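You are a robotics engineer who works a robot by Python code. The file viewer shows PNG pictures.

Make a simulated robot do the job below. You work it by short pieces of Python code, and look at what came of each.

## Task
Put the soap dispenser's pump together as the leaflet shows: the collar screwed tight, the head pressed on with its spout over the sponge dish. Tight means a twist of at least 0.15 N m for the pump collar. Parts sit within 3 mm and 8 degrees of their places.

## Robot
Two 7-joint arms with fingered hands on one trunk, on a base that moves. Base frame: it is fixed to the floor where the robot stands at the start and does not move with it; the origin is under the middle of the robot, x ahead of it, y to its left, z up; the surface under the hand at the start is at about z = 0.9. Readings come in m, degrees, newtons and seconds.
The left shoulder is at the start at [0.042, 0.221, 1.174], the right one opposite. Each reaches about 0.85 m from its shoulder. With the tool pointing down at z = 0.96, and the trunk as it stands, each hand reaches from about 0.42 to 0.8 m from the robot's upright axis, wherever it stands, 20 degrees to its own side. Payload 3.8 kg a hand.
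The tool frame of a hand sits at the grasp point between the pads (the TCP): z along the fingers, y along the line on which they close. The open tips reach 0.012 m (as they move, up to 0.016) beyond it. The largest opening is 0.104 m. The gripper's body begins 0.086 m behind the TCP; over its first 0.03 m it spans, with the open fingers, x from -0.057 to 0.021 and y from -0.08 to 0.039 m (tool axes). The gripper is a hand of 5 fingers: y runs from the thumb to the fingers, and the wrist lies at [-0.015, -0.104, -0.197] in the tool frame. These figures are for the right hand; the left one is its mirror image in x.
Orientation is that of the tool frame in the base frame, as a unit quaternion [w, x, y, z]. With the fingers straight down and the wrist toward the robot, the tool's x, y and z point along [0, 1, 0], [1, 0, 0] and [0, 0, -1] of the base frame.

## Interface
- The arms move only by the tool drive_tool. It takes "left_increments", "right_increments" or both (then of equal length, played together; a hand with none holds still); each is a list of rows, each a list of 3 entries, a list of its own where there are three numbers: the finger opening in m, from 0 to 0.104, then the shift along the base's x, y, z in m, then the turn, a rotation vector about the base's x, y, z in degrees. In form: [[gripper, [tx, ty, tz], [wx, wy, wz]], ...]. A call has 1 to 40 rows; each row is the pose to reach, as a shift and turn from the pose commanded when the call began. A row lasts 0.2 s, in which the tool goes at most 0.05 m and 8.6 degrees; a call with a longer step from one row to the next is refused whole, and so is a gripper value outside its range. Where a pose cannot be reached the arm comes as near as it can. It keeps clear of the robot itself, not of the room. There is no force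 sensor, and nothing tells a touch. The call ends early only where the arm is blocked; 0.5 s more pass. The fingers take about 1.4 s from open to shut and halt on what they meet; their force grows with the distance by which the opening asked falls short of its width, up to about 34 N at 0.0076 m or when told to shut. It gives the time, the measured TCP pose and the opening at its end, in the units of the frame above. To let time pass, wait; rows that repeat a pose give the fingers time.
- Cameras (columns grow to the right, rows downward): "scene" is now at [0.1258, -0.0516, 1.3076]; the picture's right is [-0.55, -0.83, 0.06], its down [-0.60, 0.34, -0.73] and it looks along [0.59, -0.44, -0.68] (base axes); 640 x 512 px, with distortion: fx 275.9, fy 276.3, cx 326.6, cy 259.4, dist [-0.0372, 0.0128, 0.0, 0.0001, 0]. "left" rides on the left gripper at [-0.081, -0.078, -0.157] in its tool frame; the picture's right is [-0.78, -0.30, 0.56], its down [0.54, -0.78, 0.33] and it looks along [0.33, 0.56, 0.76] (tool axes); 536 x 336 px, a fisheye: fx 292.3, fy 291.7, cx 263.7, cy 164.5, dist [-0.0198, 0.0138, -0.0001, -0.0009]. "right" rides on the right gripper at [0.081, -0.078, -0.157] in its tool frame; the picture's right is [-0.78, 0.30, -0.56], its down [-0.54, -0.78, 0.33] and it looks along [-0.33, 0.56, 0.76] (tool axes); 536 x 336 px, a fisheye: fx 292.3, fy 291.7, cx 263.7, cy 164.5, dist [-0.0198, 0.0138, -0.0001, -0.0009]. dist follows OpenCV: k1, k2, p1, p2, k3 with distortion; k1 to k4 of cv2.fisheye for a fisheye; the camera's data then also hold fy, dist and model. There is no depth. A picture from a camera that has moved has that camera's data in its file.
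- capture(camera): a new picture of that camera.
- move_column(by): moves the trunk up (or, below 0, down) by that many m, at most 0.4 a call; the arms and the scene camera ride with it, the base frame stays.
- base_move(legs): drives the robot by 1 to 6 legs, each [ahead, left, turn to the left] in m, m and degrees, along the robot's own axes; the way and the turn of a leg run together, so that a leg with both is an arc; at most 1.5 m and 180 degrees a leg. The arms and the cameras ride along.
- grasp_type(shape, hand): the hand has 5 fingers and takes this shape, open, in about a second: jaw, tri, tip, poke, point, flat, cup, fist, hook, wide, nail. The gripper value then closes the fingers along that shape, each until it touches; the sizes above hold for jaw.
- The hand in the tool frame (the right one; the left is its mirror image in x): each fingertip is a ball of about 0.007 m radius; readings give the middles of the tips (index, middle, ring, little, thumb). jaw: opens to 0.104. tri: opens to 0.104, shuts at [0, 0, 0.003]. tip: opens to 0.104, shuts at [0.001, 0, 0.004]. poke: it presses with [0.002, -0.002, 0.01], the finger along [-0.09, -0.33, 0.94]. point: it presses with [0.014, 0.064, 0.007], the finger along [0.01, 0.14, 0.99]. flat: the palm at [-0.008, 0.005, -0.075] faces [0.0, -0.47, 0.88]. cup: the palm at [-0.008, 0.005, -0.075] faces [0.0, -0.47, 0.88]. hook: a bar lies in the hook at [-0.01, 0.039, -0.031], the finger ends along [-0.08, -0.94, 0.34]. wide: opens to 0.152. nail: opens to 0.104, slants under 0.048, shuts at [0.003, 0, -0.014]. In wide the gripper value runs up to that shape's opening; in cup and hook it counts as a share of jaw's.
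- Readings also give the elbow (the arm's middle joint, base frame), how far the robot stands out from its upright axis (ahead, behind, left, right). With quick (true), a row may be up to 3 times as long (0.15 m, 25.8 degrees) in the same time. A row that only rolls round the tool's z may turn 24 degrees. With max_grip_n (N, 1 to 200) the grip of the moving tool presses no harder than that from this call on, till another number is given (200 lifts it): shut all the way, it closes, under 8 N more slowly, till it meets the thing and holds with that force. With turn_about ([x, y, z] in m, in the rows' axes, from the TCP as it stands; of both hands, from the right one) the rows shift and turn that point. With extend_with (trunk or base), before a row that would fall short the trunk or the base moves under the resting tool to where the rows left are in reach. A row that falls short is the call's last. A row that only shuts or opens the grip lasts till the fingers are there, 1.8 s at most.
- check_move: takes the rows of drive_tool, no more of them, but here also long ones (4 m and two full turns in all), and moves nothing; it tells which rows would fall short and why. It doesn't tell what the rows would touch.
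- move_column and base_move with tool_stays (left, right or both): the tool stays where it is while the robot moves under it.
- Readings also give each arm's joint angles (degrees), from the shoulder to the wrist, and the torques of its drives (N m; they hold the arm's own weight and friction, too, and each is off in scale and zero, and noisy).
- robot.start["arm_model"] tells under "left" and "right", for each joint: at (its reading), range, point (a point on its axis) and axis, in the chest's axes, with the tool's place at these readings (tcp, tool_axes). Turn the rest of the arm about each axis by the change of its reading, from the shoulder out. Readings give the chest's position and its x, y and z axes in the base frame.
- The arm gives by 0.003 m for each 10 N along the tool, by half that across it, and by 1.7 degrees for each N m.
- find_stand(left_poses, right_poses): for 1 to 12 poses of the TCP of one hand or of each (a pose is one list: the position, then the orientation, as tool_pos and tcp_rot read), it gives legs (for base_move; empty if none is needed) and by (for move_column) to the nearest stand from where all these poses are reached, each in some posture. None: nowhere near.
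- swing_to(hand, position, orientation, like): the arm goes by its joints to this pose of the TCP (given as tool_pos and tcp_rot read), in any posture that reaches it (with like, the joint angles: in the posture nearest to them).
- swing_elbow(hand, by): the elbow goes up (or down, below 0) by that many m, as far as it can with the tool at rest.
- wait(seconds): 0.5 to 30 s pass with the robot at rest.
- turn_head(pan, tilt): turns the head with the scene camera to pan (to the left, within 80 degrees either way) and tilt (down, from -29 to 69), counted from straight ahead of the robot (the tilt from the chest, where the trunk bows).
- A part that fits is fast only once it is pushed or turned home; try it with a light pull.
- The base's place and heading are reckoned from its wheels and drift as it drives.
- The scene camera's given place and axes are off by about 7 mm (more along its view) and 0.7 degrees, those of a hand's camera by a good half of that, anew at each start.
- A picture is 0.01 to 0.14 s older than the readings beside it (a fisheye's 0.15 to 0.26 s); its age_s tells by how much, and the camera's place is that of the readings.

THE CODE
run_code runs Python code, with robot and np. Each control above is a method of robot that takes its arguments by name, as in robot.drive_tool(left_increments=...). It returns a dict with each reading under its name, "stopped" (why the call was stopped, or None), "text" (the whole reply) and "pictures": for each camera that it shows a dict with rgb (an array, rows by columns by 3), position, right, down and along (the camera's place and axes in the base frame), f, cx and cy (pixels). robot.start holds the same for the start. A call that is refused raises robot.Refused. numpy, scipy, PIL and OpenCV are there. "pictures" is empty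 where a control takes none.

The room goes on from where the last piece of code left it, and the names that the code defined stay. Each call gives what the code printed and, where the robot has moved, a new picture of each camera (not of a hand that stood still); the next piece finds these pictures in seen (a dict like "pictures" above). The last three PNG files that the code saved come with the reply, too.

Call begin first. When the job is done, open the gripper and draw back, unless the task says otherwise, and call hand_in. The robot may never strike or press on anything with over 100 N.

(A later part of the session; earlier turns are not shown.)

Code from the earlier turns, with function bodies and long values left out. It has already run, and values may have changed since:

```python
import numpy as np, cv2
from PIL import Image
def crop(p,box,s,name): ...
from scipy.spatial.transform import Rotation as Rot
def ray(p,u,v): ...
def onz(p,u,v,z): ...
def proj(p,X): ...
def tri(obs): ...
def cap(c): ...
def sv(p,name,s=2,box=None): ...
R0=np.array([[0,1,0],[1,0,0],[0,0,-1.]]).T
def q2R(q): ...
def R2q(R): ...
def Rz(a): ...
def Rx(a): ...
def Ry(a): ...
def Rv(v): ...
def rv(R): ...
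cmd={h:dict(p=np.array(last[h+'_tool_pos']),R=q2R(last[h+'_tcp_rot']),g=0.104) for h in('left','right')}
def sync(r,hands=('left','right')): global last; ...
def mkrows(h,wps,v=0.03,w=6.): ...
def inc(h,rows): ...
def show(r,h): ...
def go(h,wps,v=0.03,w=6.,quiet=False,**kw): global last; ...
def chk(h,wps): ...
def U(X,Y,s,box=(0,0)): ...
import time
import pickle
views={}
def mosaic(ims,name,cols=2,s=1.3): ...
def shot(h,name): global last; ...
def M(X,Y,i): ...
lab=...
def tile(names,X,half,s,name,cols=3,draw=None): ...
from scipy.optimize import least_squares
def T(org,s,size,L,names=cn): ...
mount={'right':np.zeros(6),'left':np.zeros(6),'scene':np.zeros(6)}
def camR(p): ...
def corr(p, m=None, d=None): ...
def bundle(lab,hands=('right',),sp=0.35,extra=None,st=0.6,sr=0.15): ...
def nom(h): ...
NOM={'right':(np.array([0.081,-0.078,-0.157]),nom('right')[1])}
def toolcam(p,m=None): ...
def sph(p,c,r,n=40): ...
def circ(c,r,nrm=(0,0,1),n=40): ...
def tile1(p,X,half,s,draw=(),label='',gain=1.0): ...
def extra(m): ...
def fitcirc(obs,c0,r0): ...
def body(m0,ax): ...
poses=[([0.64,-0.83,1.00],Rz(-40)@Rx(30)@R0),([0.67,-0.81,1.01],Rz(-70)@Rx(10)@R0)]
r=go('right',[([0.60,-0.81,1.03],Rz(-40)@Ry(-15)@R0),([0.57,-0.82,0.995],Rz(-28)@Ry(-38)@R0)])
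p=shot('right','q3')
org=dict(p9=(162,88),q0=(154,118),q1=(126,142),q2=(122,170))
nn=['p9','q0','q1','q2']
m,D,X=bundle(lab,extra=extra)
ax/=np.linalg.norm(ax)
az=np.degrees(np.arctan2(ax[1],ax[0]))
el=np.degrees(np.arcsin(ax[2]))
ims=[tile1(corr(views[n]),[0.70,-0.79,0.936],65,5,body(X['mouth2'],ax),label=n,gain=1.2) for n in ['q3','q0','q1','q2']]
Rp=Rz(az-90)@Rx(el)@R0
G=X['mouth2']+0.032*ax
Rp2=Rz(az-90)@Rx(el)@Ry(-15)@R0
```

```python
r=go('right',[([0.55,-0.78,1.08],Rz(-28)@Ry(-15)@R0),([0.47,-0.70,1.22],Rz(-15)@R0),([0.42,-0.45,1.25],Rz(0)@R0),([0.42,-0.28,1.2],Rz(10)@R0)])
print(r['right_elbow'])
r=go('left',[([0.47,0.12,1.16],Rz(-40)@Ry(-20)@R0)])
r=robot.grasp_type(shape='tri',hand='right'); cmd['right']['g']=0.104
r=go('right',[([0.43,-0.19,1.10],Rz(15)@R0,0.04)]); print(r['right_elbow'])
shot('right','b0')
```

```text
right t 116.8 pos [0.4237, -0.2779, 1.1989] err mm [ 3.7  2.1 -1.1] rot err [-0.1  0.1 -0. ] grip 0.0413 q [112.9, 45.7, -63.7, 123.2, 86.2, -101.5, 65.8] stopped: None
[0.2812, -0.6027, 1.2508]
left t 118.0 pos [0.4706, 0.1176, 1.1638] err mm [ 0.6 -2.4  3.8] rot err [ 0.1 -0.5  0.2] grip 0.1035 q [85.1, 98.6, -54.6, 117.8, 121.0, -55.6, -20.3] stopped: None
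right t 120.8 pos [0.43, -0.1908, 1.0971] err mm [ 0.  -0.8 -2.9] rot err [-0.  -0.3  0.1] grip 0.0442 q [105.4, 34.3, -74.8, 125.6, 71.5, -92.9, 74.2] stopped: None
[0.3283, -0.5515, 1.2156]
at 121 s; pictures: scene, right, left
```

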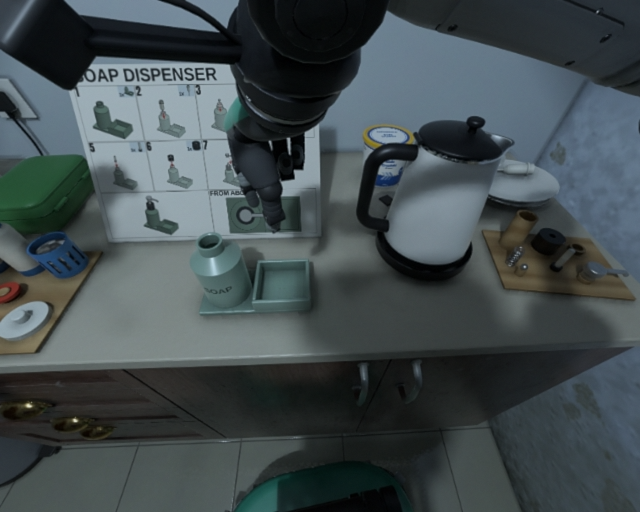

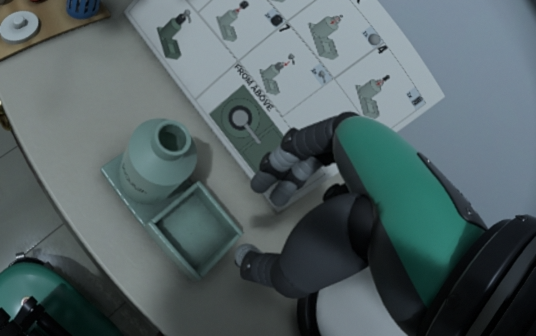

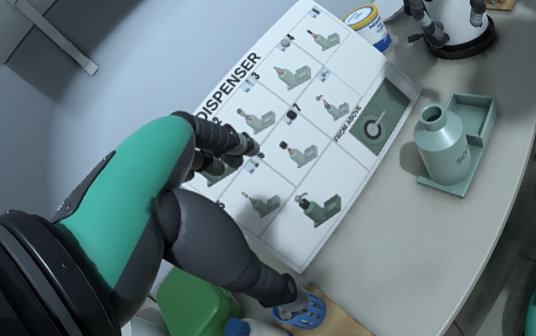

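```python
shot('left','lb0')
poses=[([0.47,-0.17,1.06],Rz(-15)@R0),([0.49,-0.13,1.07],Rz(50)@R0),([0.47,-0.17,1.05],Rz(30)@Ry(-30)@R0)]
chk('right',poses)
for i,(p,R) in enumerate(poses):
    print('cam at',p+R@[0.081,-0.078,-0.157],'wrist',p+R@[-0.015,-0.104,-0.197])
    r=go('right',[(p,R)]); print(r['right_elbow'],r['chest position'],r['chest axes'][2])
    if r['stopped']: break
    shot('right','b%d'%(i+1))
def lookpose(h,campos,target,az_img=0,roll=0):
    # tool pose that puts the camera at campos with target az_img degrees right of the picture's centre
    t,Rm=NOM[h]; d=np.array(target)-campos; d/=np.linalg.norm(d)
    dc=np.array([np.sin(np.radians(az_img)),0,np.cos(np.radians(az_img))]); dt=Rm@dc
    Rn=Rz(np.degrees(np.arctan2(d[1],d[0])-np.arctan2((R0@dt)[1],(R0@dt)[0])))@R0
    a=np.cross(Rn@dt,d); R=Rv(d*roll)@Rot.from_rotvec(a/np.linalg.norm(a)*np.arccos(np.clip((Rn@dt)@d,-1,1))).as_matrix()@Rn
    return np.array(campos)-R@t,R
NOM['left']=(np.array([-0.081,-0.078,-0.157]),nom('left')[1]); print(nom('left'))
B=np.array([0.478,-0.103,1.013])
for cp,ai,ro in [([0.40,0.07,1.13],35,0),([0.40,0.07,1.13],35,-30),([0.40,0.07,1.13],35,30),([0.42,0.08,1.10],38,-15)]:
    p,R=lookpose('left',np.array(cp),B,ai,ro); print(p,'wrist',p+R@[0.015,-0.104,-0.197],'index',p+R@[0,0.03,0.003],'z',R[:,2],'y',R[:,1])
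mosaic([views[n]['rgb'] for n in('b0','b1','b2','b3')],'a.png')
```

```text
every row is in reach
right fingertips at the last pose, as now bent (base frame): [[0.49, -0.15, 1.06], [0.499, -0.165, 1.06], [0.455, -0.209, 1.095], [0.457, -0.22, 1.1], [0.453, -0.182, 1.034]]
cam at [ 0.4156 -0.0716  1.217 ] wrist [ 0.3657 -0.1576  1.257 ]
right t 123.2 pos [0.4731, -0.1699, 1.0568] err mm [ 3.1  0.1 -3.2] rot err [ 0.  0. -0.] grip 0.0384 q [110.2, 20.2, -86.9, 112.0, 68.3, -102.4, 102.7] stopped: None
[0.3539, -0.4867, 1.2316] [0.0367, -0.1906, 1.1702] [0.1203, 0.0001, 0.9927]
cam at [ 0.3778 -0.1377  1.227 ] wrist [ 0.4346 -0.2193  1.267 ]
right t 126.4 pos [0.4938, -0.1307, 1.0688] err mm [ 3.8 -0.7 -1.2] rot err [-0.1 -0.1  0. ] grip 0.0384 q [103.7, 29.1, -80.0, 106.2, 81.3, -68.7, 30.2] stopped: None
[0.3423, -0.5315, 1.1986] [0.038, -0.1904, 1.1676] [0.123, 0.0001, 0.9924]
cam at [ 0.303  -0.1729  1.147 ] wrist [ 0.3142 -0.2773  1.1686]
right t 128.5 pos [0.4728, -0.1714, 1.0517] err mm [ 2.8 -1.4  1.7] rot err [ 0.1  0.  -0.1] grip 0.0384 q [91.5, 47.0, -83.9, 139.1, 26.3, -66.2, 74.4] stopped: None
[0.2967, -0.6048, 1.1447] [0.0375, -0.1908, 1.1676] [0.1225, -0.0002, 0.9925]
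(array([-0.0809, -0.0774, -0.1578]), array([[-0.7775,  0.5326,  0.3344],
       [-0.2947, -0.7783,  0.5544],
       [ 0.5556,  0.3325,  0.7621]]))
[0.5485 0.0075 1.0235] wrist [0.4294 0.1721 1.116 ] index [ 0.5716 -0.0061  1.0373] z [ 0.2581 -0.5724 -0.7783] y [ 0.7448 -0.3952  0.5376]
[0.511  0.0199 0.9801] wrist [0.3903 0.1701 1.093 ] index [0.5404 0.0155 0.9846] z [ 0.1159 -0.6622 -0.7403] y [ 0.9707 -0.0824  0.2257]
[ 0.5608 -0.0207  1.0734] wrist [0.4548 0.1596 1.1515] index [ 0.5725 -0.0421  1.0912] z [ 0.4195 -0.5253 -0.7403] y [ 0.3461 -0.6614  0.6654]
[0.5444 0.0072 0.9715] wrist [0.4291 0.178  1.0574] index [ 0.5721 -0.0005  0.9808] z [ 0.1368 -0.7176 -0.6829] y [ 0.9074 -0.1858  0.377 ]
at 129 s; pictures: scene, right, a.png
```

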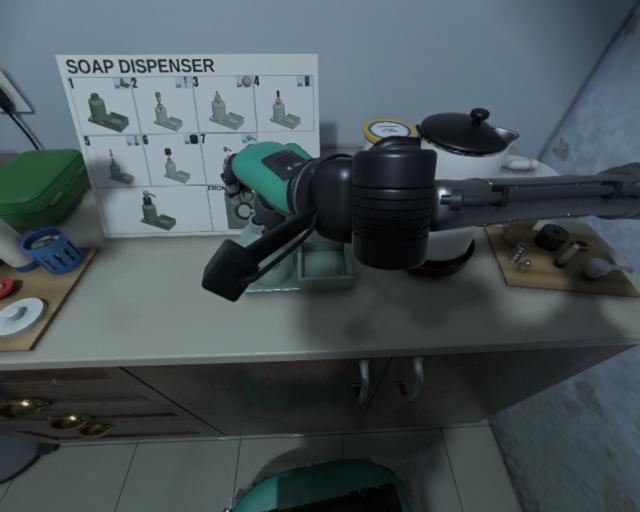

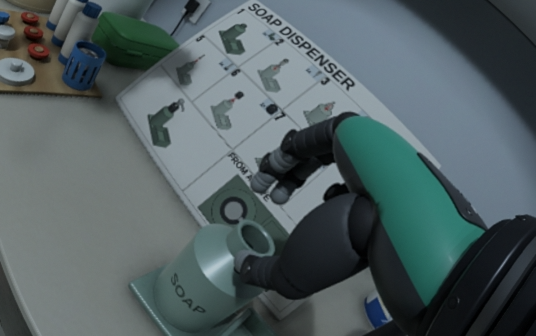

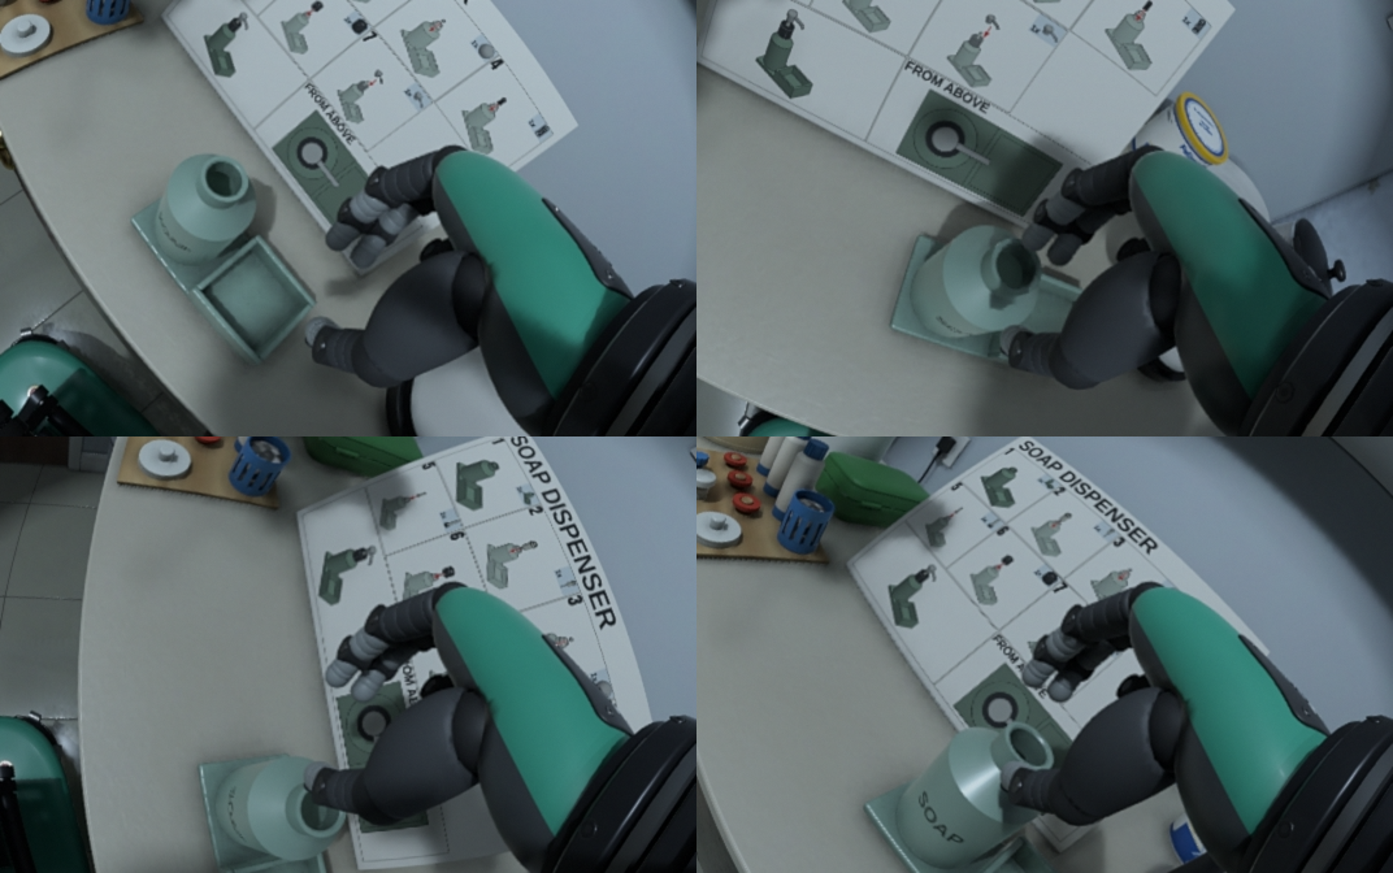

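```python
r=go('right',[([0.45,-0.22,1.15],Rz(15)@Ry(-10)@R0)])
r=robot.grasp_type(shape='tip',hand='left')
go('left',[(None,None,0.02)],quiet=True)
LP=[lookpose('left',np.array(cp),B,ai,ro) for cp,ai,ro in [([0.37,0.02,1.20],20,10),([0.38,0.07,1.13],30,20),([0.40,0.08,1.11],30,-15)]]
for p,R in LP: print(p,'wrist',p+R@[0.015,-0.104,-0.197])
chk('left',LP)
for i,(p,R) in enumerate(LP):
    r=go('left',[(p,R)]); print(r['left_elbow'],r['chest position'],r['chest axes'][2])
    if r['stopped']: break
    shot('left','lb%d'%(i+1))
mosaic([views[n]['rgb'] for n in('lb0','lb1','lb2','lb3')],'a.png')
```

```text
right t 130.4 pos [0.4503, -0.2193, 1.1502] err mm [0.3 0.7 0.2] rot err [ 0.2  0.1 -0.2] grip 0.0384 q [108.8, 40.9, -70.0, 128.1, 69.7, -91.6, 70.5] stopped: None
[ 0.5113 -0.0373  1.0814] wrist [0.434  0.093  1.2455]
[ 0.5408 -0.0191  1.0707] wrist [0.4349 0.1587 1.1547]
[ 0.5401 -0.0065  1.0091] wrist [0.4376 0.177  1.0842]
every row is in reach
left fingertips at the last pose, as now bent (base frame): [[0.553, -0.018, 1.017], [0.534, 0.03, 1.038], [0.541, 0.047, 1.035], [0.547, 0.059, 1.035], [0.529, -0.004, 0.999]]
left t 135.4 pos [0.5136, -0.0386, 1.0848] err mm [ 2.3 -1.3  3.4] rot err [ 0.2  0.1 -0.1] grip 0.0187 q [80.4, 70.2, -57.4, 117.5, 102.5, -56.3, -22.0] stopped: None
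[0.1973, 0.2973, 1.1501] [0.0363, -0.1907, 1.1723] [0.1187, -0.0001, 0.9929]
left t 137.4 pos [0.542, -0.0204, 1.0728] err mm [ 1.2 -1.3  2.1] rot err [-0.2 -0.   0.1] grip 0.0187 q [57.6, 79.5, -49.8, 115.5, 138.0, -28.0, -61.9] stopped: None
[0.1443, 0.3151, 1.1338] [0.0362, -0.1905, 1.1723] [0.1186, 0.0001, 0.9929]
left t 139.7 pos [0.5401, -0.0091, 1.0092] err mm [ 0.  -2.6  0.1] rot err [0.3 0.  0.2] grip 0.0187 q [52.5, 79.7, -56.3, 111.5, 151.0, -23.3, -50.4] stopped: None
[0.1421, 0.3133, 1.1269] [0.0362, -0.1918, 1.175] [0.1164, 0.0, 0.9932]
at 140 s; pictures: scene, right, left, a.png
```

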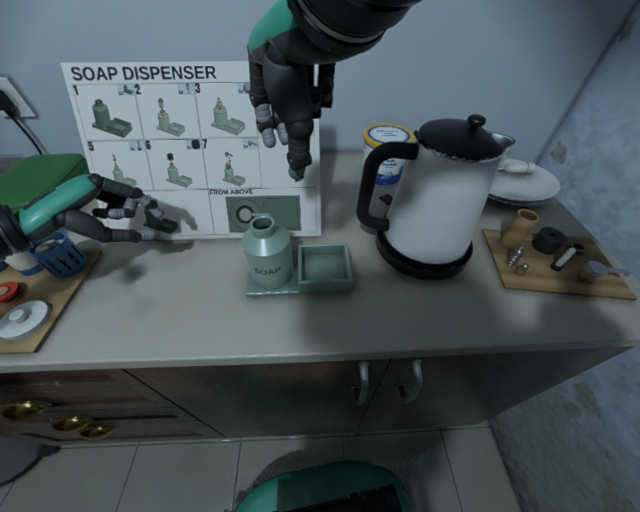

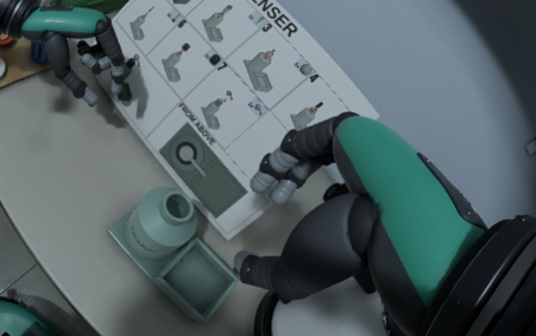

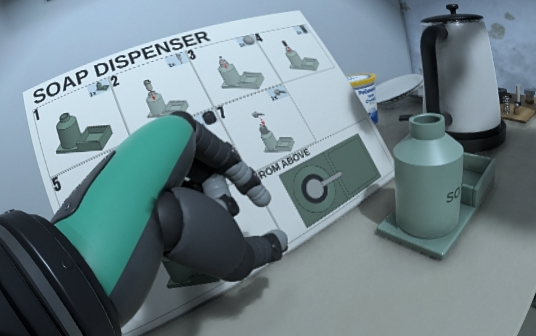

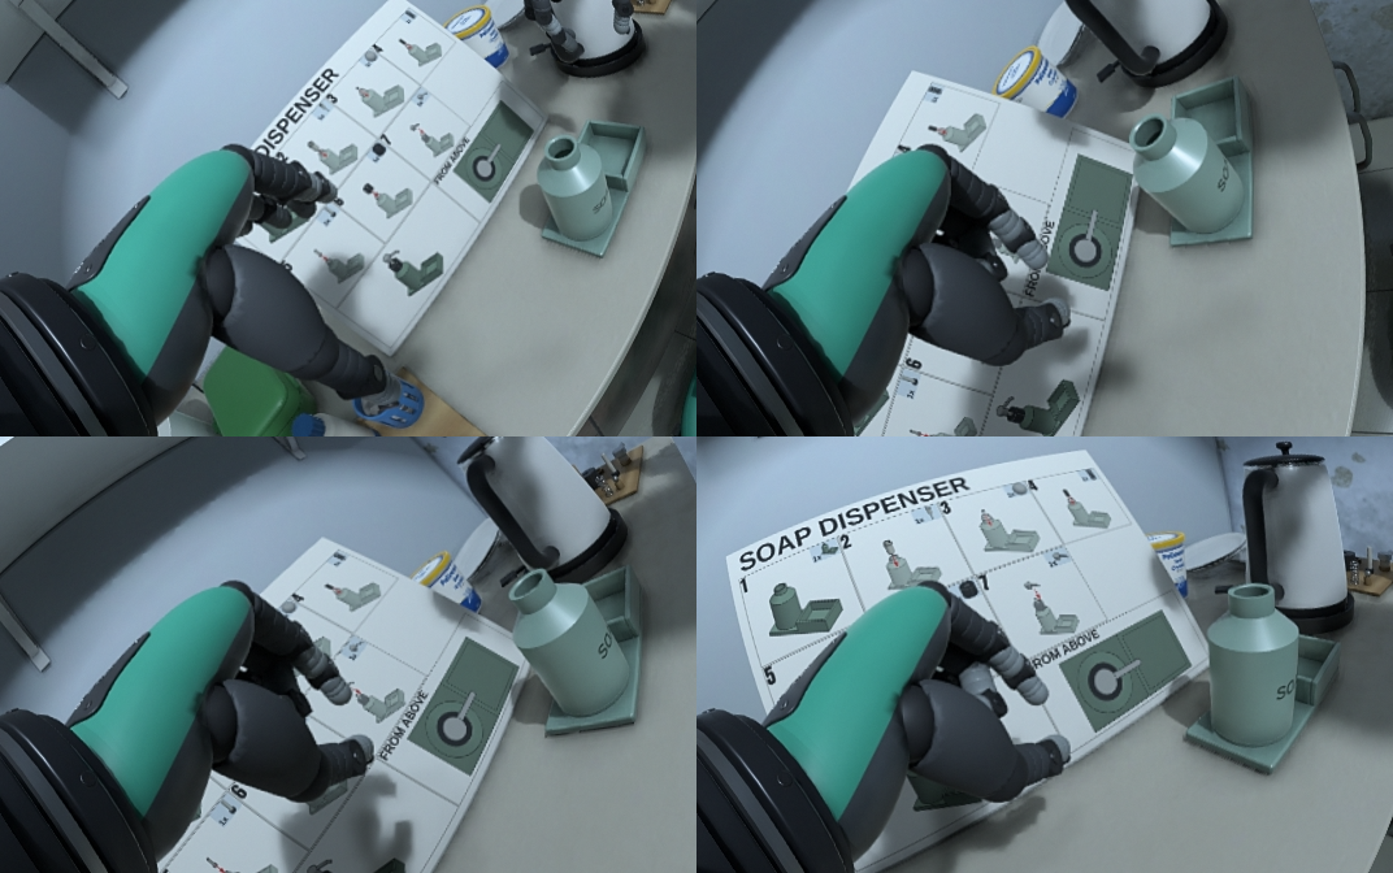

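```python
for n,xy,i in [('b0',(224,180),0),('b1',(1018,267),1),('b2',(320,808),2),('b3',(1028,745),3),('lb0',(562,150),0),('lb1',(1149,131),1),('lb2',(531,587),2),('lb3',(1251,592),3)]:
    p=views[n]; print(n,onz(corr(p),*M(*xy,i),1.013),'tcp',p['tp'],'tips z',(p['tp']+p['tips']@p['tR'].T)[:,2])
print(tri([(corr(views[n]),*M(*xy,i)) for n,xy,i in [('b2',(320,808),2),('b3',(1028,745),3),('lb1',(1149,131),1),('lb2',(531,587),2),('lb3',(1251,592),3)]]))
print(tri([(corr(views[n]),*M(*xy,i)) for n,xy,i in [('b0',(224,180),0),('lb0',(562,150),0)]]))
s=cap('scene'); print(onz(s,262,221,1.013))
sv(views['b1'],'a.png',2.5); sv(views['b2'],'b.png',2.5)
```

```text
b0 [ 0.4764 -0.1032  1.013 ] tcp [ 0.4301 -0.1906  1.0972] tips z [1.0931 1.0934 1.1531 1.1604 1.0945]
b1 [ 0.4976 -0.1842  1.013 ] tcp [ 0.472  -0.17    1.0586] tips z [1.054  1.0545 1.1145 1.1206 1.0551]
b2 [ 0.4994 -0.1766  1.013 ] tcp [ 0.4935 -0.1306  1.0688] tips z [1.0641 1.0647 1.1248 1.1309 1.0653]
b3 [ 0.5091 -0.1756  1.013 ] tcp [ 0.4732 -0.1711  1.0515] tips z [1.0612 1.0612 1.0963 1.1012 1.0347]
lb0 [ 0.4774 -0.1127  1.013 ] tcp [0.4716 0.117  1.1639] tips z [1.1813 1.1811 1.185  1.2021 1.1417]
lb1 [ 0.5039 -0.1892  1.013 ] tcp [ 0.5133 -0.0386  1.0849] tips z [1.0849 1.13   1.139  1.147  1.0772]
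lb2 [ 0.5037 -0.1981  1.013 ] tcp [ 0.5417 -0.0207  1.0728] tips z [1.0803 1.1067 1.1127 1.1183 1.0588]
lb3 [ 0.5076 -0.2058  1.013 ] tcp [ 0.5401 -0.0092  1.0093] tips z [1.0152 1.037  1.035  1.0344 0.9973]
(array([ 0.4946, -0.1754,  1.0235]), [[1.4, 0.4], [0.7, -0.7], [1.7, 1.1], [-1.3, 0.3], [1.5, 0.1]])
(array([ 0.4718, -0.1043,  1.0219]), [[0.4, -0.4], [0.3, 0.1]])
[ 0.5079 -0.1698  1.013 ]
at 140 s; pictures: a.png, b.png
```

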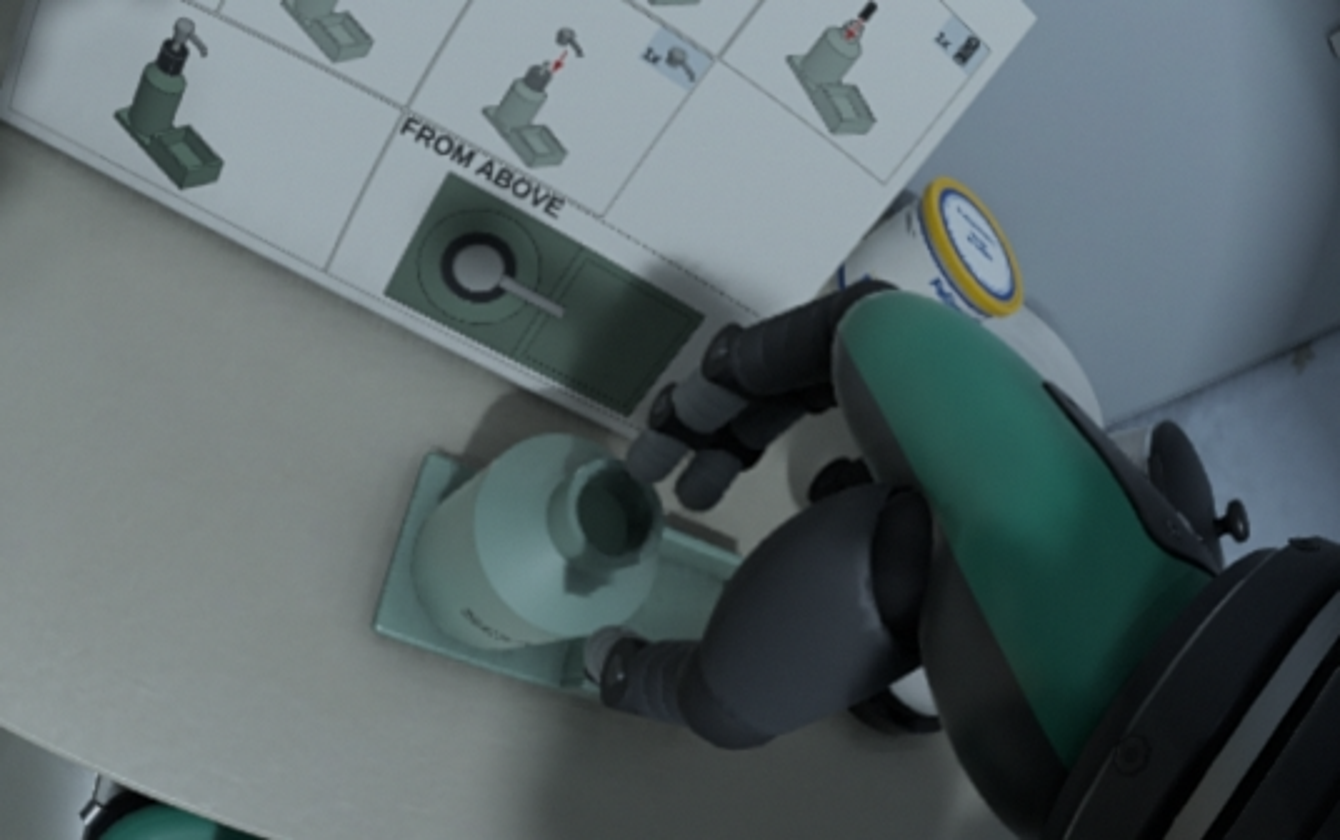

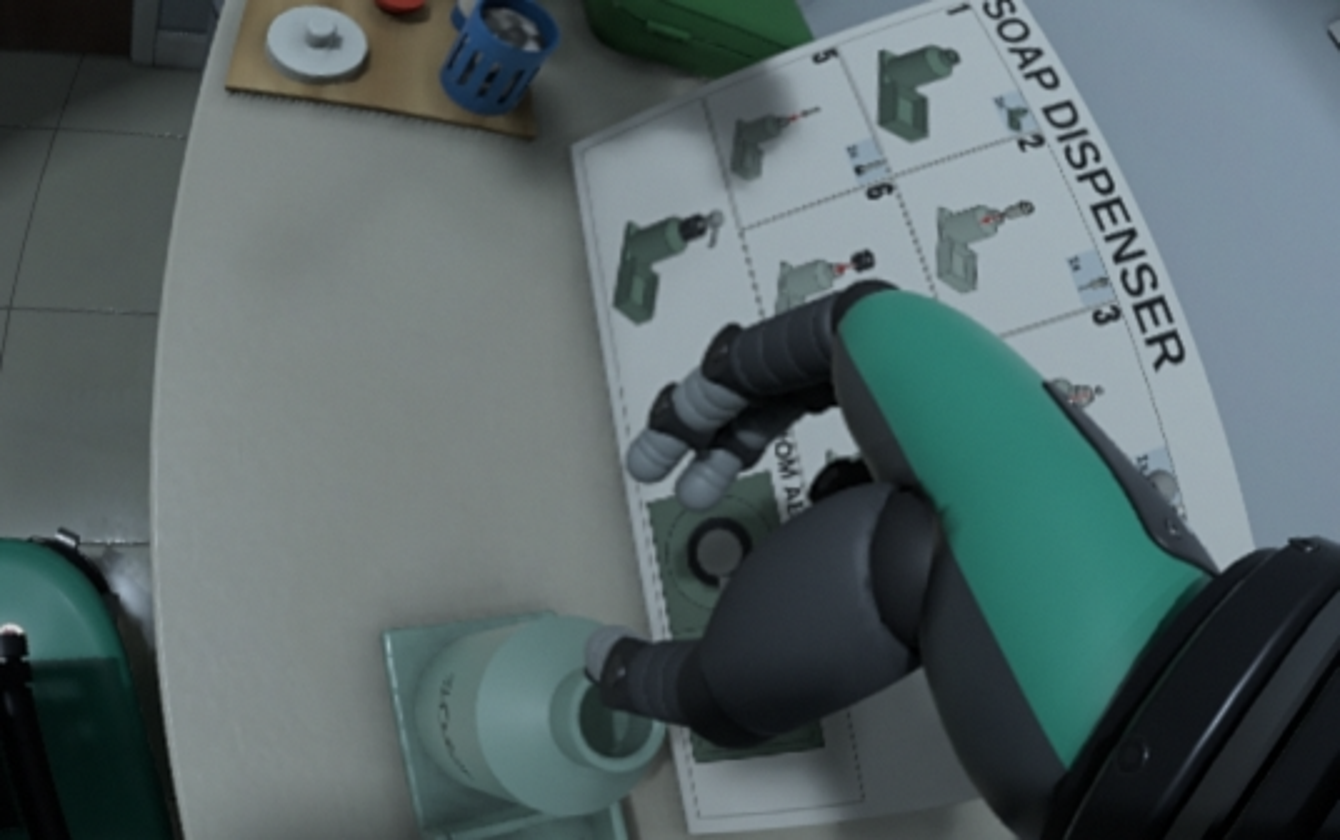

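```python
C={n:corr(views[n]) for n in views}
BL=tri([(C['b2'],*U(573,148,2.5)),(C['b3'],*M(848,565,3)),(C['lb0'],*M(391,355,0))])
TR=tri([(C['b0'],*M(578,125,0)),(C['lb1'],*M(911,70,1)),(C['lb3'],*M(1087,449,3)),(C['b1'],*U(1036,15,2.5))])
BR=tri([(C['b2'],*U(690,832,2.5)),(C['b0'],*M(359,277,0)),(C['lb0'],*M(548,113,0))])
print(BL,TR,BR)
BL,TR,BR=BL[0],TR[0],BR[0]
e1=(BR-BL);W=np.linalg.norm(e1);e1/=W; e2=TR-BR;e2-=e1*(e2@e1);H=np.linalg.norm(e2);e2/=H; print(W,H,e1,e2)
res=0.0006
gx,gy=np.meshgrid(np.arange(0,W,res),np.arange(0,H,res))
G3=BL+H*e2+gx[...,None]*e1-gy[...,None]*e2
def rect(p):
    uv=proj(p,G3.reshape(-1,3)).reshape(*gx.shape,2).astype(np.float32)
    g=cv2.cvtColor(p['rgb'],cv2.COLOR_RGB2GRAY)
    return cv2.remap(g,uv[...,0],uv[...,1],cv2.INTER_CUBIC,borderValue=0)
ln=['b0','b1','b2','b3','lb0','lb1','lb2','lb3']
RC={n:rect(C[n]) for n in ln}
mosaic([np.dstack([RC[n]]*3) for n in ln],'a.png',3,0.7)
```

```text
(array([0.6333, 0.1384, 0.9082]), [[-0.3, 0.9], [0.9, -1.0], [0.3, 0.8]]) (array([ 0.7294, -0.2959,  1.1672]), [[-0.2, -0.2], [0.5, -0.4], [-0.7, -0.0], [0.3, 0.4]]) (array([ 0.5701, -0.2688,  0.9209]), [[0.5, 1.0], [1.1, -2.5], [1.8, 0.9]])
0.4122568469376163 0.29446517858115673 [-0.1532 -0.9877  0.0307] [ 0.5463 -0.0588  0.8355]
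at 140 s; pictures: a.png
```

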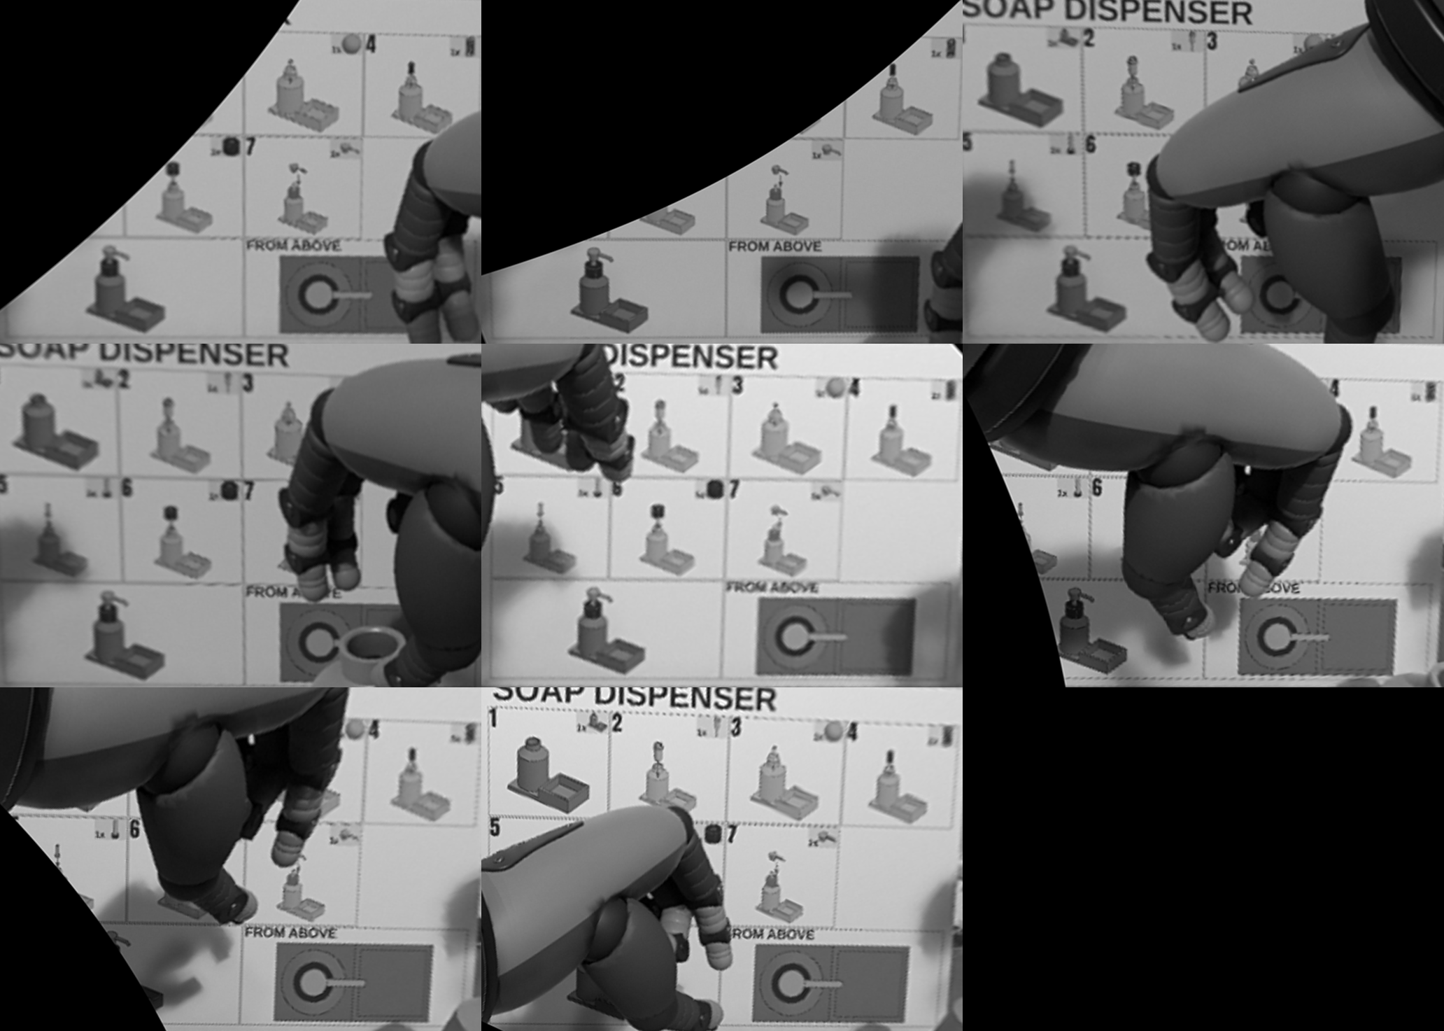

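```python
cent=[(660,440),(722,388),(778,440),(838,388),(893,445),(942,388),(545,545),(606,490),(660,540),(722,490),(778,535),(826,492),(592,610),(622,660),(757,590),(795,637),(700,358),(760,360),(850,637)]
cent=[((x-481)/0.7,(y-343)/0.7) for x,y in cent]
def hp(a):
    a=np.log(a.astype(np.float32)+8); return cv2.GaussianBlur(a,(0,0),1.0)-cv2.GaussianBlur(a,(0,0),7)
def match(ref,img,x,y,h=26,S=30):
    x,y=int(x),int(y); ref=np.pad(ref,100);img=np.pad(img,100);x+=100;y+=100
    t=ref[y-h:y+h+1,x-h:x+h+1]; w=img[y-h-S:y+h+S+1,x-h-S:x+h+S+1]
    c=cv2.matchTemplate(w,t,cv2.TM_CCOEFF_NORMED); j,i=np.unravel_index(c.argmax(),c.shape)
    if min(i,j)==0 or max(i,j)==2*S: return None
    dx=(c[j,i-1]-c[j,i+1])/(2*(c[j,i-1]-2*c[j,i]+c[j,i+1]));dy=(c[j-1,i]-c[j+1,i])/(2*(c[j-1,i]-2*c[j,i]+c[j+1,i]))
    return x-100+i-S+dx,y-100+j-S+dy,c[j,i]
def leafmatch(BL,e1,e2):
    global G3
    G3=BL+H*e2+gx[...,None]*e1-gy[...,None]*e2
    C={n:corr(views[n]) for n in ln}; HP={n:hp(rect(C[n])) for n in ln}; out={}
    for k,(x,y) in enumerate(cent):
        o={}
        for n in ln:
            mm=match(HP['lb0'],HP[n],x,y)
            if mm and mm[2]>0.82: o[n]=tuple(proj(C[n],BL+H*e2+mm[0]*res*e1-mm[1]*res*e2))
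        if len(o)>=3: out['L%d'%k]=o
    return out
LL=leafmatch(BL,e1,e2); print({k:len(o) for k,o in LL.items()})
t0=time.time()
lab2={k:o for k,o in lab.items()}; lab2.update(LL)
import io,contextlib
def qb(*a,**k):
    b=io.StringIO()
    with contextlib.redirect_stdout(b): out=bundle(*a,**k)
    return out,b.getvalue().split('\n')
(m,D,X),txt=qb(lab2,hands=('right','left'),extra=extra,sp=0.3); print('\n'.join(txt)); print(time.time()-t0)
```

```text
{'L0': 5, 'L1': 4, 'L2': 3, 'L3': 3, 'L4': 6, 'L5': 5, 'L6': 4, 'L7': 3, 'L8': 3, 'L9': 5, 'L10': 4, 'L11': 5, 'L12': 6, 'L13': 6, 'L14': 6, 'L15': 8, 'L16': 4, 'L17': 4, 'L18': 5}
right mount [ 1.   -1.37  3.    0.11  0.01  0.56] +- [0.49 0.64 0.98 0.14 0.13 0.13]
left mount [ 1.84  0.24 -3.83 -0.09 -0.01  0.05] +- [1.38 1.44 1.24 0.18 0.18 0.17]
b0 [ 0.85  0.25 -0.92 -0.2   0.09  0.17]
b1 [-0.33  0.27  0.56  0.2  -0.06 -0.  ]
b2 [-0.36 -0.48  0.13 -0.12  0.05 -0.09]
b3 [ 0.21 -0.07 -0.01  0.04 -0.07 -0.17]
c0 [-0.12 -0.14  0.3   0.    0.13 -0.04]
c1 [ 0.16 -0.4   0.18  0.01 -0.01 -0.08]
c2 [ 0.48  0.27 -0.59 -0.07 -0.11  0.01]
c3 [-0.93 -0.37 -0.13 -0.1   0.07 -0.04]
c4 [-0.22  0.3  -0.53  0.09 -0.15 -0.03]
c5 [ 0.4   0.18  0.67 -0.06  0.09  0.23]
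lb0 [-0.18  0.36  0.29  0.18 -0.04  0.07]
lb1 [-0.25 -0.12 -0.13 -0.13  0.11 -0.03]
lb2 [ 0.26 -0.26 -0.06  0.02  0.01  0.03]
lb3 [-0.07  0.03 -0.   -0.01 -0.03 -0.04]
p0 [-0.03 -0.14  0.32 -0.06 -0.02  0.03]
p1 [-0.06  0.17 -0.2   0.06  0.   -0.05]
p2 [ 0.19  0.11 -0.02  0.03 -0.05  0.02]
p9 [-0.14  0.21 -0.1   0.07  0.02 -0.03]
q0 [ 0.25  0.06 -0.09 -0.01 -0.02  0.11]
q1 [ 0.01 -0.41  0.19 -0.1  -0.03 -0.03]
q2 [-0.09 -0.06 -0.38  0.02  0.01 -0.08]
q3 [-0.03  0.19  0.38 -0.03 -0.09  0.06]
hole [ 0.474  -0.701   0.9389] +- [0.6 0.6 1. ] rms px 0.18
stand [ 0.4932 -0.6348  0.9792] +- [0.6 0.6 0.9] rms px 0.57
ball [ 0.4222 -0.6095  0.9272] +- [0.6 0.8 1. ] rms px 0.1
head [ 0.3911 -0.7192  0.9373] +- [0.5 0.7 1. ] rms px 0.46
piston [ 0.4206 -0.6832  0.9576] +- [0.5 0.6 0.9] rms px 0.31
spring [ 0.447  -0.6083  0.9439] +- [0.6 0.7 1. ] rms px 0.28
mouth [ 0.6273 -0.7982  0.9435] +- [0.7 0.7 1.2] rms px 0.35
tubetip [ 0.7059 -0.7233  0.9216] +- [1.1 0.8 1.4] rms px 0.4
flange [ 0.6366 -0.7899  0.9419] +- [0.7 0.7 1.4] rms px 0.37
joint [ 0.6732 -0.7554  0.9304] +- [0.8 0.7 1.6] rms px 0.49
flange2 [ 0.7006 -0.8144  0.9379] +- [0.8 0.7 1.3] rms px 0.28
joint2 [ 0.7221 -0.7679  0.9286] +- [0.9 0.6 1.4] rms px 0.24
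mouth2 [ 0.6951 -0.8258  0.94  ] +- [0.8 0.7 1.3] rms px 0.22
L0 [ 0.7198 -0.0221  1.0914] +- [2.  1.  1.1] rms px 2.99
L1 [ 0.7347 -0.0771  1.1299] +- [2.1 0.9 1.1] rms px 0.06
L2 [ 0.7051 -0.1225  1.0928] +- [2.  0.9 1.1] rms px 0.14
L3 [ 0.7208 -0.1756  1.1315] +- [2.2 1.  1.1] rms px 0.09
L4 [ 0.6906 -0.2218  1.0907] +- [2.  1.1 1.1] rms px 0.14
L5 [ 0.7098 -0.2654  1.1333] +- [2.3 1.4 1.1] rms px 0.11
L6 [0.688  0.0798 1.0122] +- [2.  1.4 1.4] rms px 0.8
L7 [0.7057 0.0256 1.0535] +- [2.3 1.2 1.3] rms px 4.71
L8 [ 0.6762 -0.0188  1.0166] +- [1.9 1.  1.3] rms px 0.29
L9 [ 0.6914 -0.0739  1.0546] +- [1.9 0.8 1.1] rms px 5.49
L10 [ 0.6654 -0.1211  1.0214] +- [1.8 0.8 1.2] rms px 0.1
L11 [ 0.6785 -0.1632  1.0546] +- [1.9 0.9 1.1] rms px 0.11
L12 [0.6543 0.0421 0.9627] +- [1.7 1.2 1.5] rms px 0.29
L13 [0.6293 0.0181 0.9245] +- [1.6 1.1 1.6] rms px 0.2
L14 [ 0.6445 -0.1019  0.9794] +- [1.6 0.8 1.3] rms px 0.09
L15 [ 0.6193 -0.1342  0.9427] +- [1.5 0.7 1.5] rms px 0.05
L16 [ 0.7494 -0.0588  1.1514] +- [2.2 1.  1.1] rms px 0.04
L17 [ 0.7422 -0.1099  1.151 ] +- [2.2 0.9 1. ] rms px 0.1
L18 [ 0.6125 -0.1826  0.9435] +- [1.6 1.  1.6] rms px 0.06

97.68767929077148
at 140 s; pictures: none, as the robot has not moved
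```

```python
for k in('L0','L7','L9','L6'): lab2.pop(k)
mount['right']=m['right'].copy(); mount['left']=m['left'].copy()
for n in D: views[n]['d']=D[n]
(m,D,X),txt=qb(lab2,hands=('right','left'),extra=extra,sp=0.25); print('\n'.join(txt[:2]))
mount['right']=m['right'].copy(); mount['left']=m['left'].copy()
for n in D: views[n]['d']=D[n]
from scipy.ndimage import map_coordinates, gaussian_filter
def gray(p):
    if 'g' not in p: p['g']=gaussian_filter(np.sqrt(p['rgb'].astype(float).mean(2))*16,0.6)
    return p['g']
def edges(p,Q,Qo,pol,S=3.0,thr=2.0):
    # Q: 3D points on edge, Qo: points slightly outward; pol=+1 brighter outward, -1 darker, 0 any
    a=np.atleast_2d(proj(p,Q)); t=np.roll(a,-1,0)-np.roll(a,1,0); n=np.stack([t[:,1],-t[:,0]],1); n/=np.linalg.norm(n,axis=1)[:,None]+1e-12
    n*=np.sign(np.sum(n*(np.atleast_2d(proj(p,Qo))-a),1))[:,None]
    s=np.arange(-S,S+.01,0.1); P_=a[:,None,:]+s[None,:,None]*n[:,None,:]
    g=gray(p); f=lambda o: map_coordinates(g,[P_[...,1]+o*n[:,None,1],P_[...,0]+o*n[:,None,0]],order=3,mode='nearest')
    d=f(.5)-f(-.5); d=np.abs(d) if pol==0 else d*pol
    i=d.argmax(1); ok=(i>0)&(i<len(s)-1)&(d.max(1)>thr)&(a[:,0]>2)&(a[:,1]>2)&(a[:,0]<g.shape[1]-3)&(a[:,1]<g.shape[0]-3)
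    return a+s[i][:,None]*n,n,ok
def fitc(ps,c,rings,fix_z=False,fix_r=False,S=3.0,it=3,N=48,verbose=True,fix_xy=False):
    # rings: list of (radius, dz, polarity); common vertical axis
    c=np.array(c,float); rs=np.array([r[0] for r in rings],float)
    for k in range(it):
        E=[]
        for p in ps:
            for j,(r_,dz,pol) in enumerate(rings):
                cc=c+[0,0,dz]; E.append((p,j)+edges(p,circ(cc,rs[j],n=N),circ(cc,rs[j]*1.05,n=N),pol,S if k==0 else max(1.5,S/2)))
        def un(x):
            cc=x[:3]/1000+0; rr=x[3:]/1000
            if fix_z: cc[2]=c[2]
            if fix_xy: cc[:2]=c[:2]
            return cc,(rs if fix_r else rr)
        def f(x):
            cc,rr=un(x)
            return np.concatenate([np.sum((proj(p,circ(cc+[0,0,rings[j][1]],rr[j],n=N))-e)*n,1)[ok] for p,j,e,n,ok in E]+[(x-x0)*1e-3])
        x0=np.r_[c,rs]*1000
        s=least_squares(f,x0,loss='cauchy',f_scale=0.3); c,rs=un(s.x)
    if verbose: print('c',c,'r',rs,'n',len(s.fun),'med res',np.round(np.median(np.abs(s.fun)),2))
    return c,rs
ns=['b1','b2','b3','lb1','lb2','lb3']; ps=[corr(views[n]) for n in ns]
Bm,rs=fitc(ps,[0.4946,-0.1754,1.0235],[(0.0135,0,1),(0.0175,0,0)])
mosaic([tile1(p,Bm,36,6,[circ(Bm,rs[0]),circ(Bm,rs[1])],n) for p,n in zip(ps,ns)],'a.png',3,1)
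pickle.dump((views,mount,lab2),open('st.pkl','wb'))
```

```text
right mount [ 1.56 -0.86  3.77  0.17 -0.15  0.62] +- [0.48 0.62 0.96 0.14 0.12 0.13]
left mount [ 2.31  0.81 -2.65 -0.13 -0.01  0.02] +- [1.31 1.44 1.18 0.18 0.17 0.16]
c [ 0.4935 -0.1769  1.0228] r [0.0134 0.0178] n 480 med res 0.41
at 140 s; pictures: a.png
```

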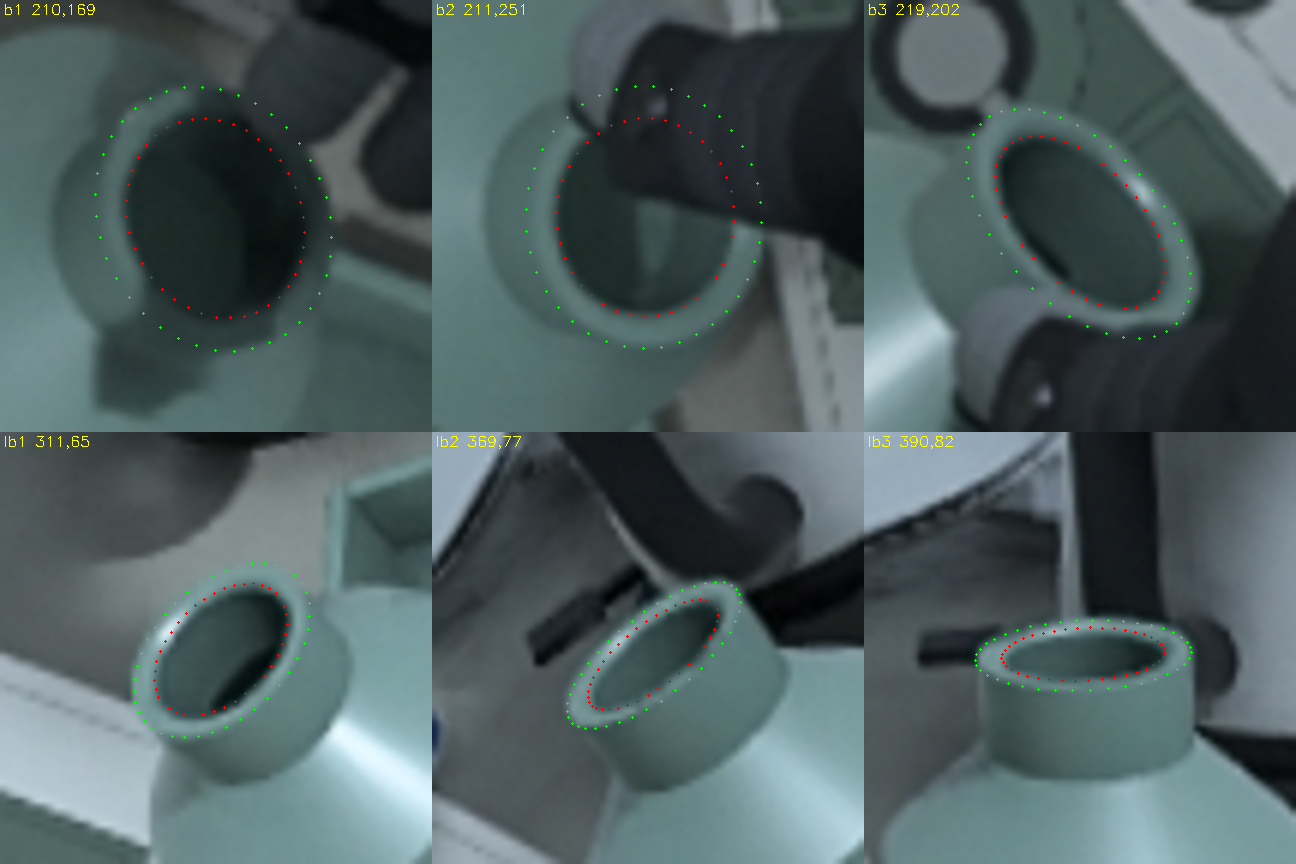

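```python
print(X['mouth2'],X['flange2'],X['joint2'],X['ball'],X['spring'],X['piston'],X['hole'],X['head'])
pL,RL=lookpose('left',np.array([0.385,-0.02,1.10]),Bm+[0,0,0.01],32,-15)
print(pL,'wrist',pL+RL@[0.015,-0.104,-0.197])
chk('left',[(pL,RL)])
def Rins(psi): return Rz(psi)@np.array([[0,0,-1],[0,1,0],[1,0,0.]]).T
for psi in (10,25):
    print(psi); chk('right',[([0.46,-0.22,1.22],Rz(-20)@R0),([0.49,-0.18,1.17],Rins(psi)),([0.49,-0.18,1.04],)])
```

```text
[ 0.6951 -0.8256  0.9399] [ 0.7006 -0.8144  0.9378] [ 0.7221 -0.7679  0.9286] [ 0.4222 -0.6097  0.9272] [ 0.447  -0.6086  0.9439] [ 0.4207 -0.6834  0.9574] [ 0.474  -0.7011  0.9388] [ 0.3912 -0.7193  0.937 ]
[ 0.5441 -0.079   1.0078] wrist [0.3956 0.0791 1.0606]
every row is in reach
left fingertips at the last pose, as now bent (base frame): [[0.559, -0.086, 1.017], [0.528, -0.042, 1.031], [0.53, -0.025, 1.027], [0.532, -0.012, 1.025], [0.531, -0.081, 0.996]]
10
every row is in reach
right fingertips at the last pose, as now bent (base frame): [[0.491, -0.153, 1.031], [0.491, -0.153, 1.049], [0.438, -0.197, 1.065], [0.432, -0.199, 1.076], [0.5, -0.207, 1.04]]
25
every row is in reach
right fingertips at the last pose, as now bent (base frame): [[0.484, -0.154, 1.031], [0.484, -0.154, 1.049], [0.444, -0.21, 1.065], [0.439, -0.214, 1.076], [0.507, -0.204, 1.04]]
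at 140 s; pictures: scene
```

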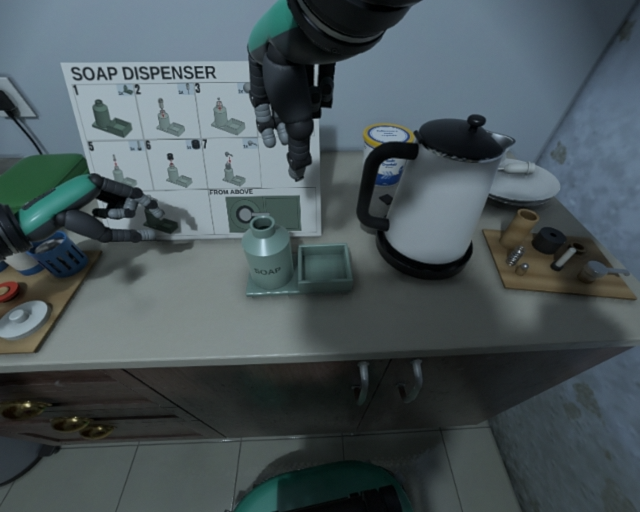

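```python
r=go('left',[(pL+[0,0.01,0.005],RL)])
r=go('right',[([0.46,-0.22,1.22],Rz(-20)@R0)]); print(r['right_elbow'])
Ra=cmd['right']['R']; d=rv(Rins(20)@Ra.T)
for t in (0.33,0.66,1):
    r=go('right',[(np.array([0.46,-0.22,1.22])*(1-t)+t*np.array([0.49,-0.18,1.18]),Rv(d*t)@Ra)]); print(r['right_elbow'],r['chest position'])
    if r['stopped'] or r['right_elbow'][0]>0.37: break
```

```text
left t 141.4 pos [0.5424, -0.0724, 1.0138] err mm [-1.7 -3.4  1. ] rot err [-0.1  0.1  0. ] grip 0.0187 q [85.4, 77.5, -96.5, 125.4, 143.6, 11.9, -33.3] stopped: None
right t 143.3 pos [0.4611, -0.2205, 1.2208] err mm [ 1.1 -0.5  0.8] rot err [-0.  -0.  -0.4] grip 0.0384 q [134.9, 25.4, -86.1, 102.8, 90.9, -106.2, 93.7] stopped: None
[0.2952, -0.5114, 1.3392]
right t 145.3 pos [0.4702, -0.207, 1.2071] err mm [ 0.3 -0.2  0.3] rot err [-0.3 -0.   0.1] grip 0.0384 q [141.8, 28.1, -95.8, 124.9, 65.3, -90.6, 74.5] stopped: None
[0.2704, -0.5205, 1.357] [0.0358, -0.1913, 1.1717]
right t 147.4 pos [0.484, -0.1937, 1.1931] err mm [ 4.2 -0.1 -0.5] rot err [ 0.1 -0.  -0.2] grip 0.0384 q [142.6, 39.9, -111.3, 142.4, 25.2, -67.5, 55.7] stopped: None
[0.2573, -0.5785, 1.3311] [0.0361, -0.1915, 1.171]
right t 149.7 pos [0.4923, -0.1809, 1.1789] err mm [ 2.3 -0.9 -1.1] rot err [ 0.  -0.1 -0.1] grip 0.0384 q [134.9, 57.8, -122.5, 138.7, -24.6, -21.5, 40.4] stopped: None
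[0.2216, -0.6462, 1.2639] [0.0374, -0.1907, 1.1731]
at 150 s; pictures: scene, right, left
```

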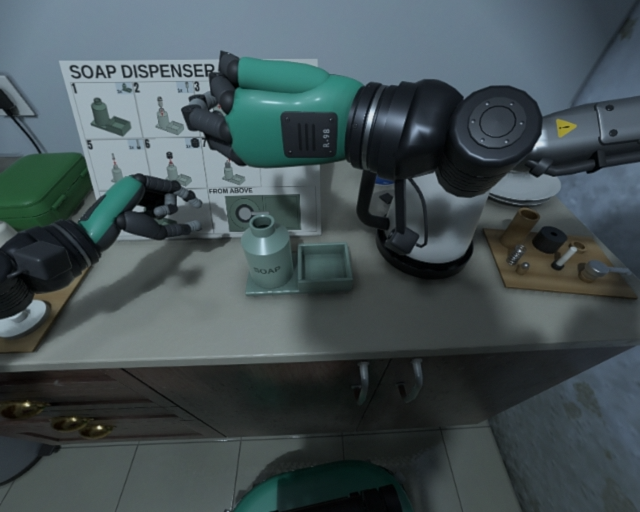

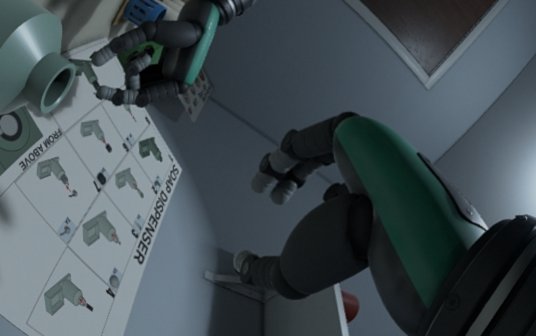

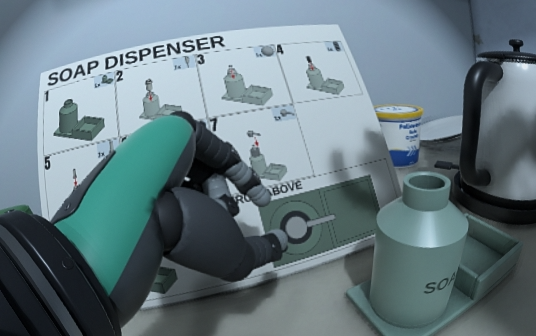

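```python
r=go('right',[([0.49,-0.178,1.12],)]); print(r['right_elbow'],r['chest position'])
r=go('right',[([0.49,-0.178,1.062],)],v=0.02); print(r['right_elbow'],r['chest position'])
shot('right','d0'); shot('left','ld0')
mosaic([tile1(corr(views[n]),Bm,60,5,[circ(Bm,rs[0]),circ(Bm,rs[1])],n,1.2) for n in('d0','ld0')],'a.png',2,1)
```

```text
right t 150.9 pos [0.4933, -0.1796, 1.1203] err mm [ 3.3 -1.6  0.3] rot err [0.2 0.  0. ] grip 0.0384 q [123.3, 57.0, -123.1, 138.5, -37.6, -26.5, 42.5] stopped: None
[0.2472, -0.6456, 1.2309] [0.0359, -0.1907, 1.1717]
right t 152.1 pos [0.4934, -0.1783, 1.0601] err mm [ 3.4 -0.3 -1.9] rot err [ 0.1  0.1 -0.1] grip 0.0384 q [111.0, 55.4, -123.4, 135.8, -50.2, -30.7, 44.5] stopped: None
[0.26, -0.6386, 1.196] [0.0364, -0.1916, 1.1711]
at 153 s; pictures: scene, right, a.png
```

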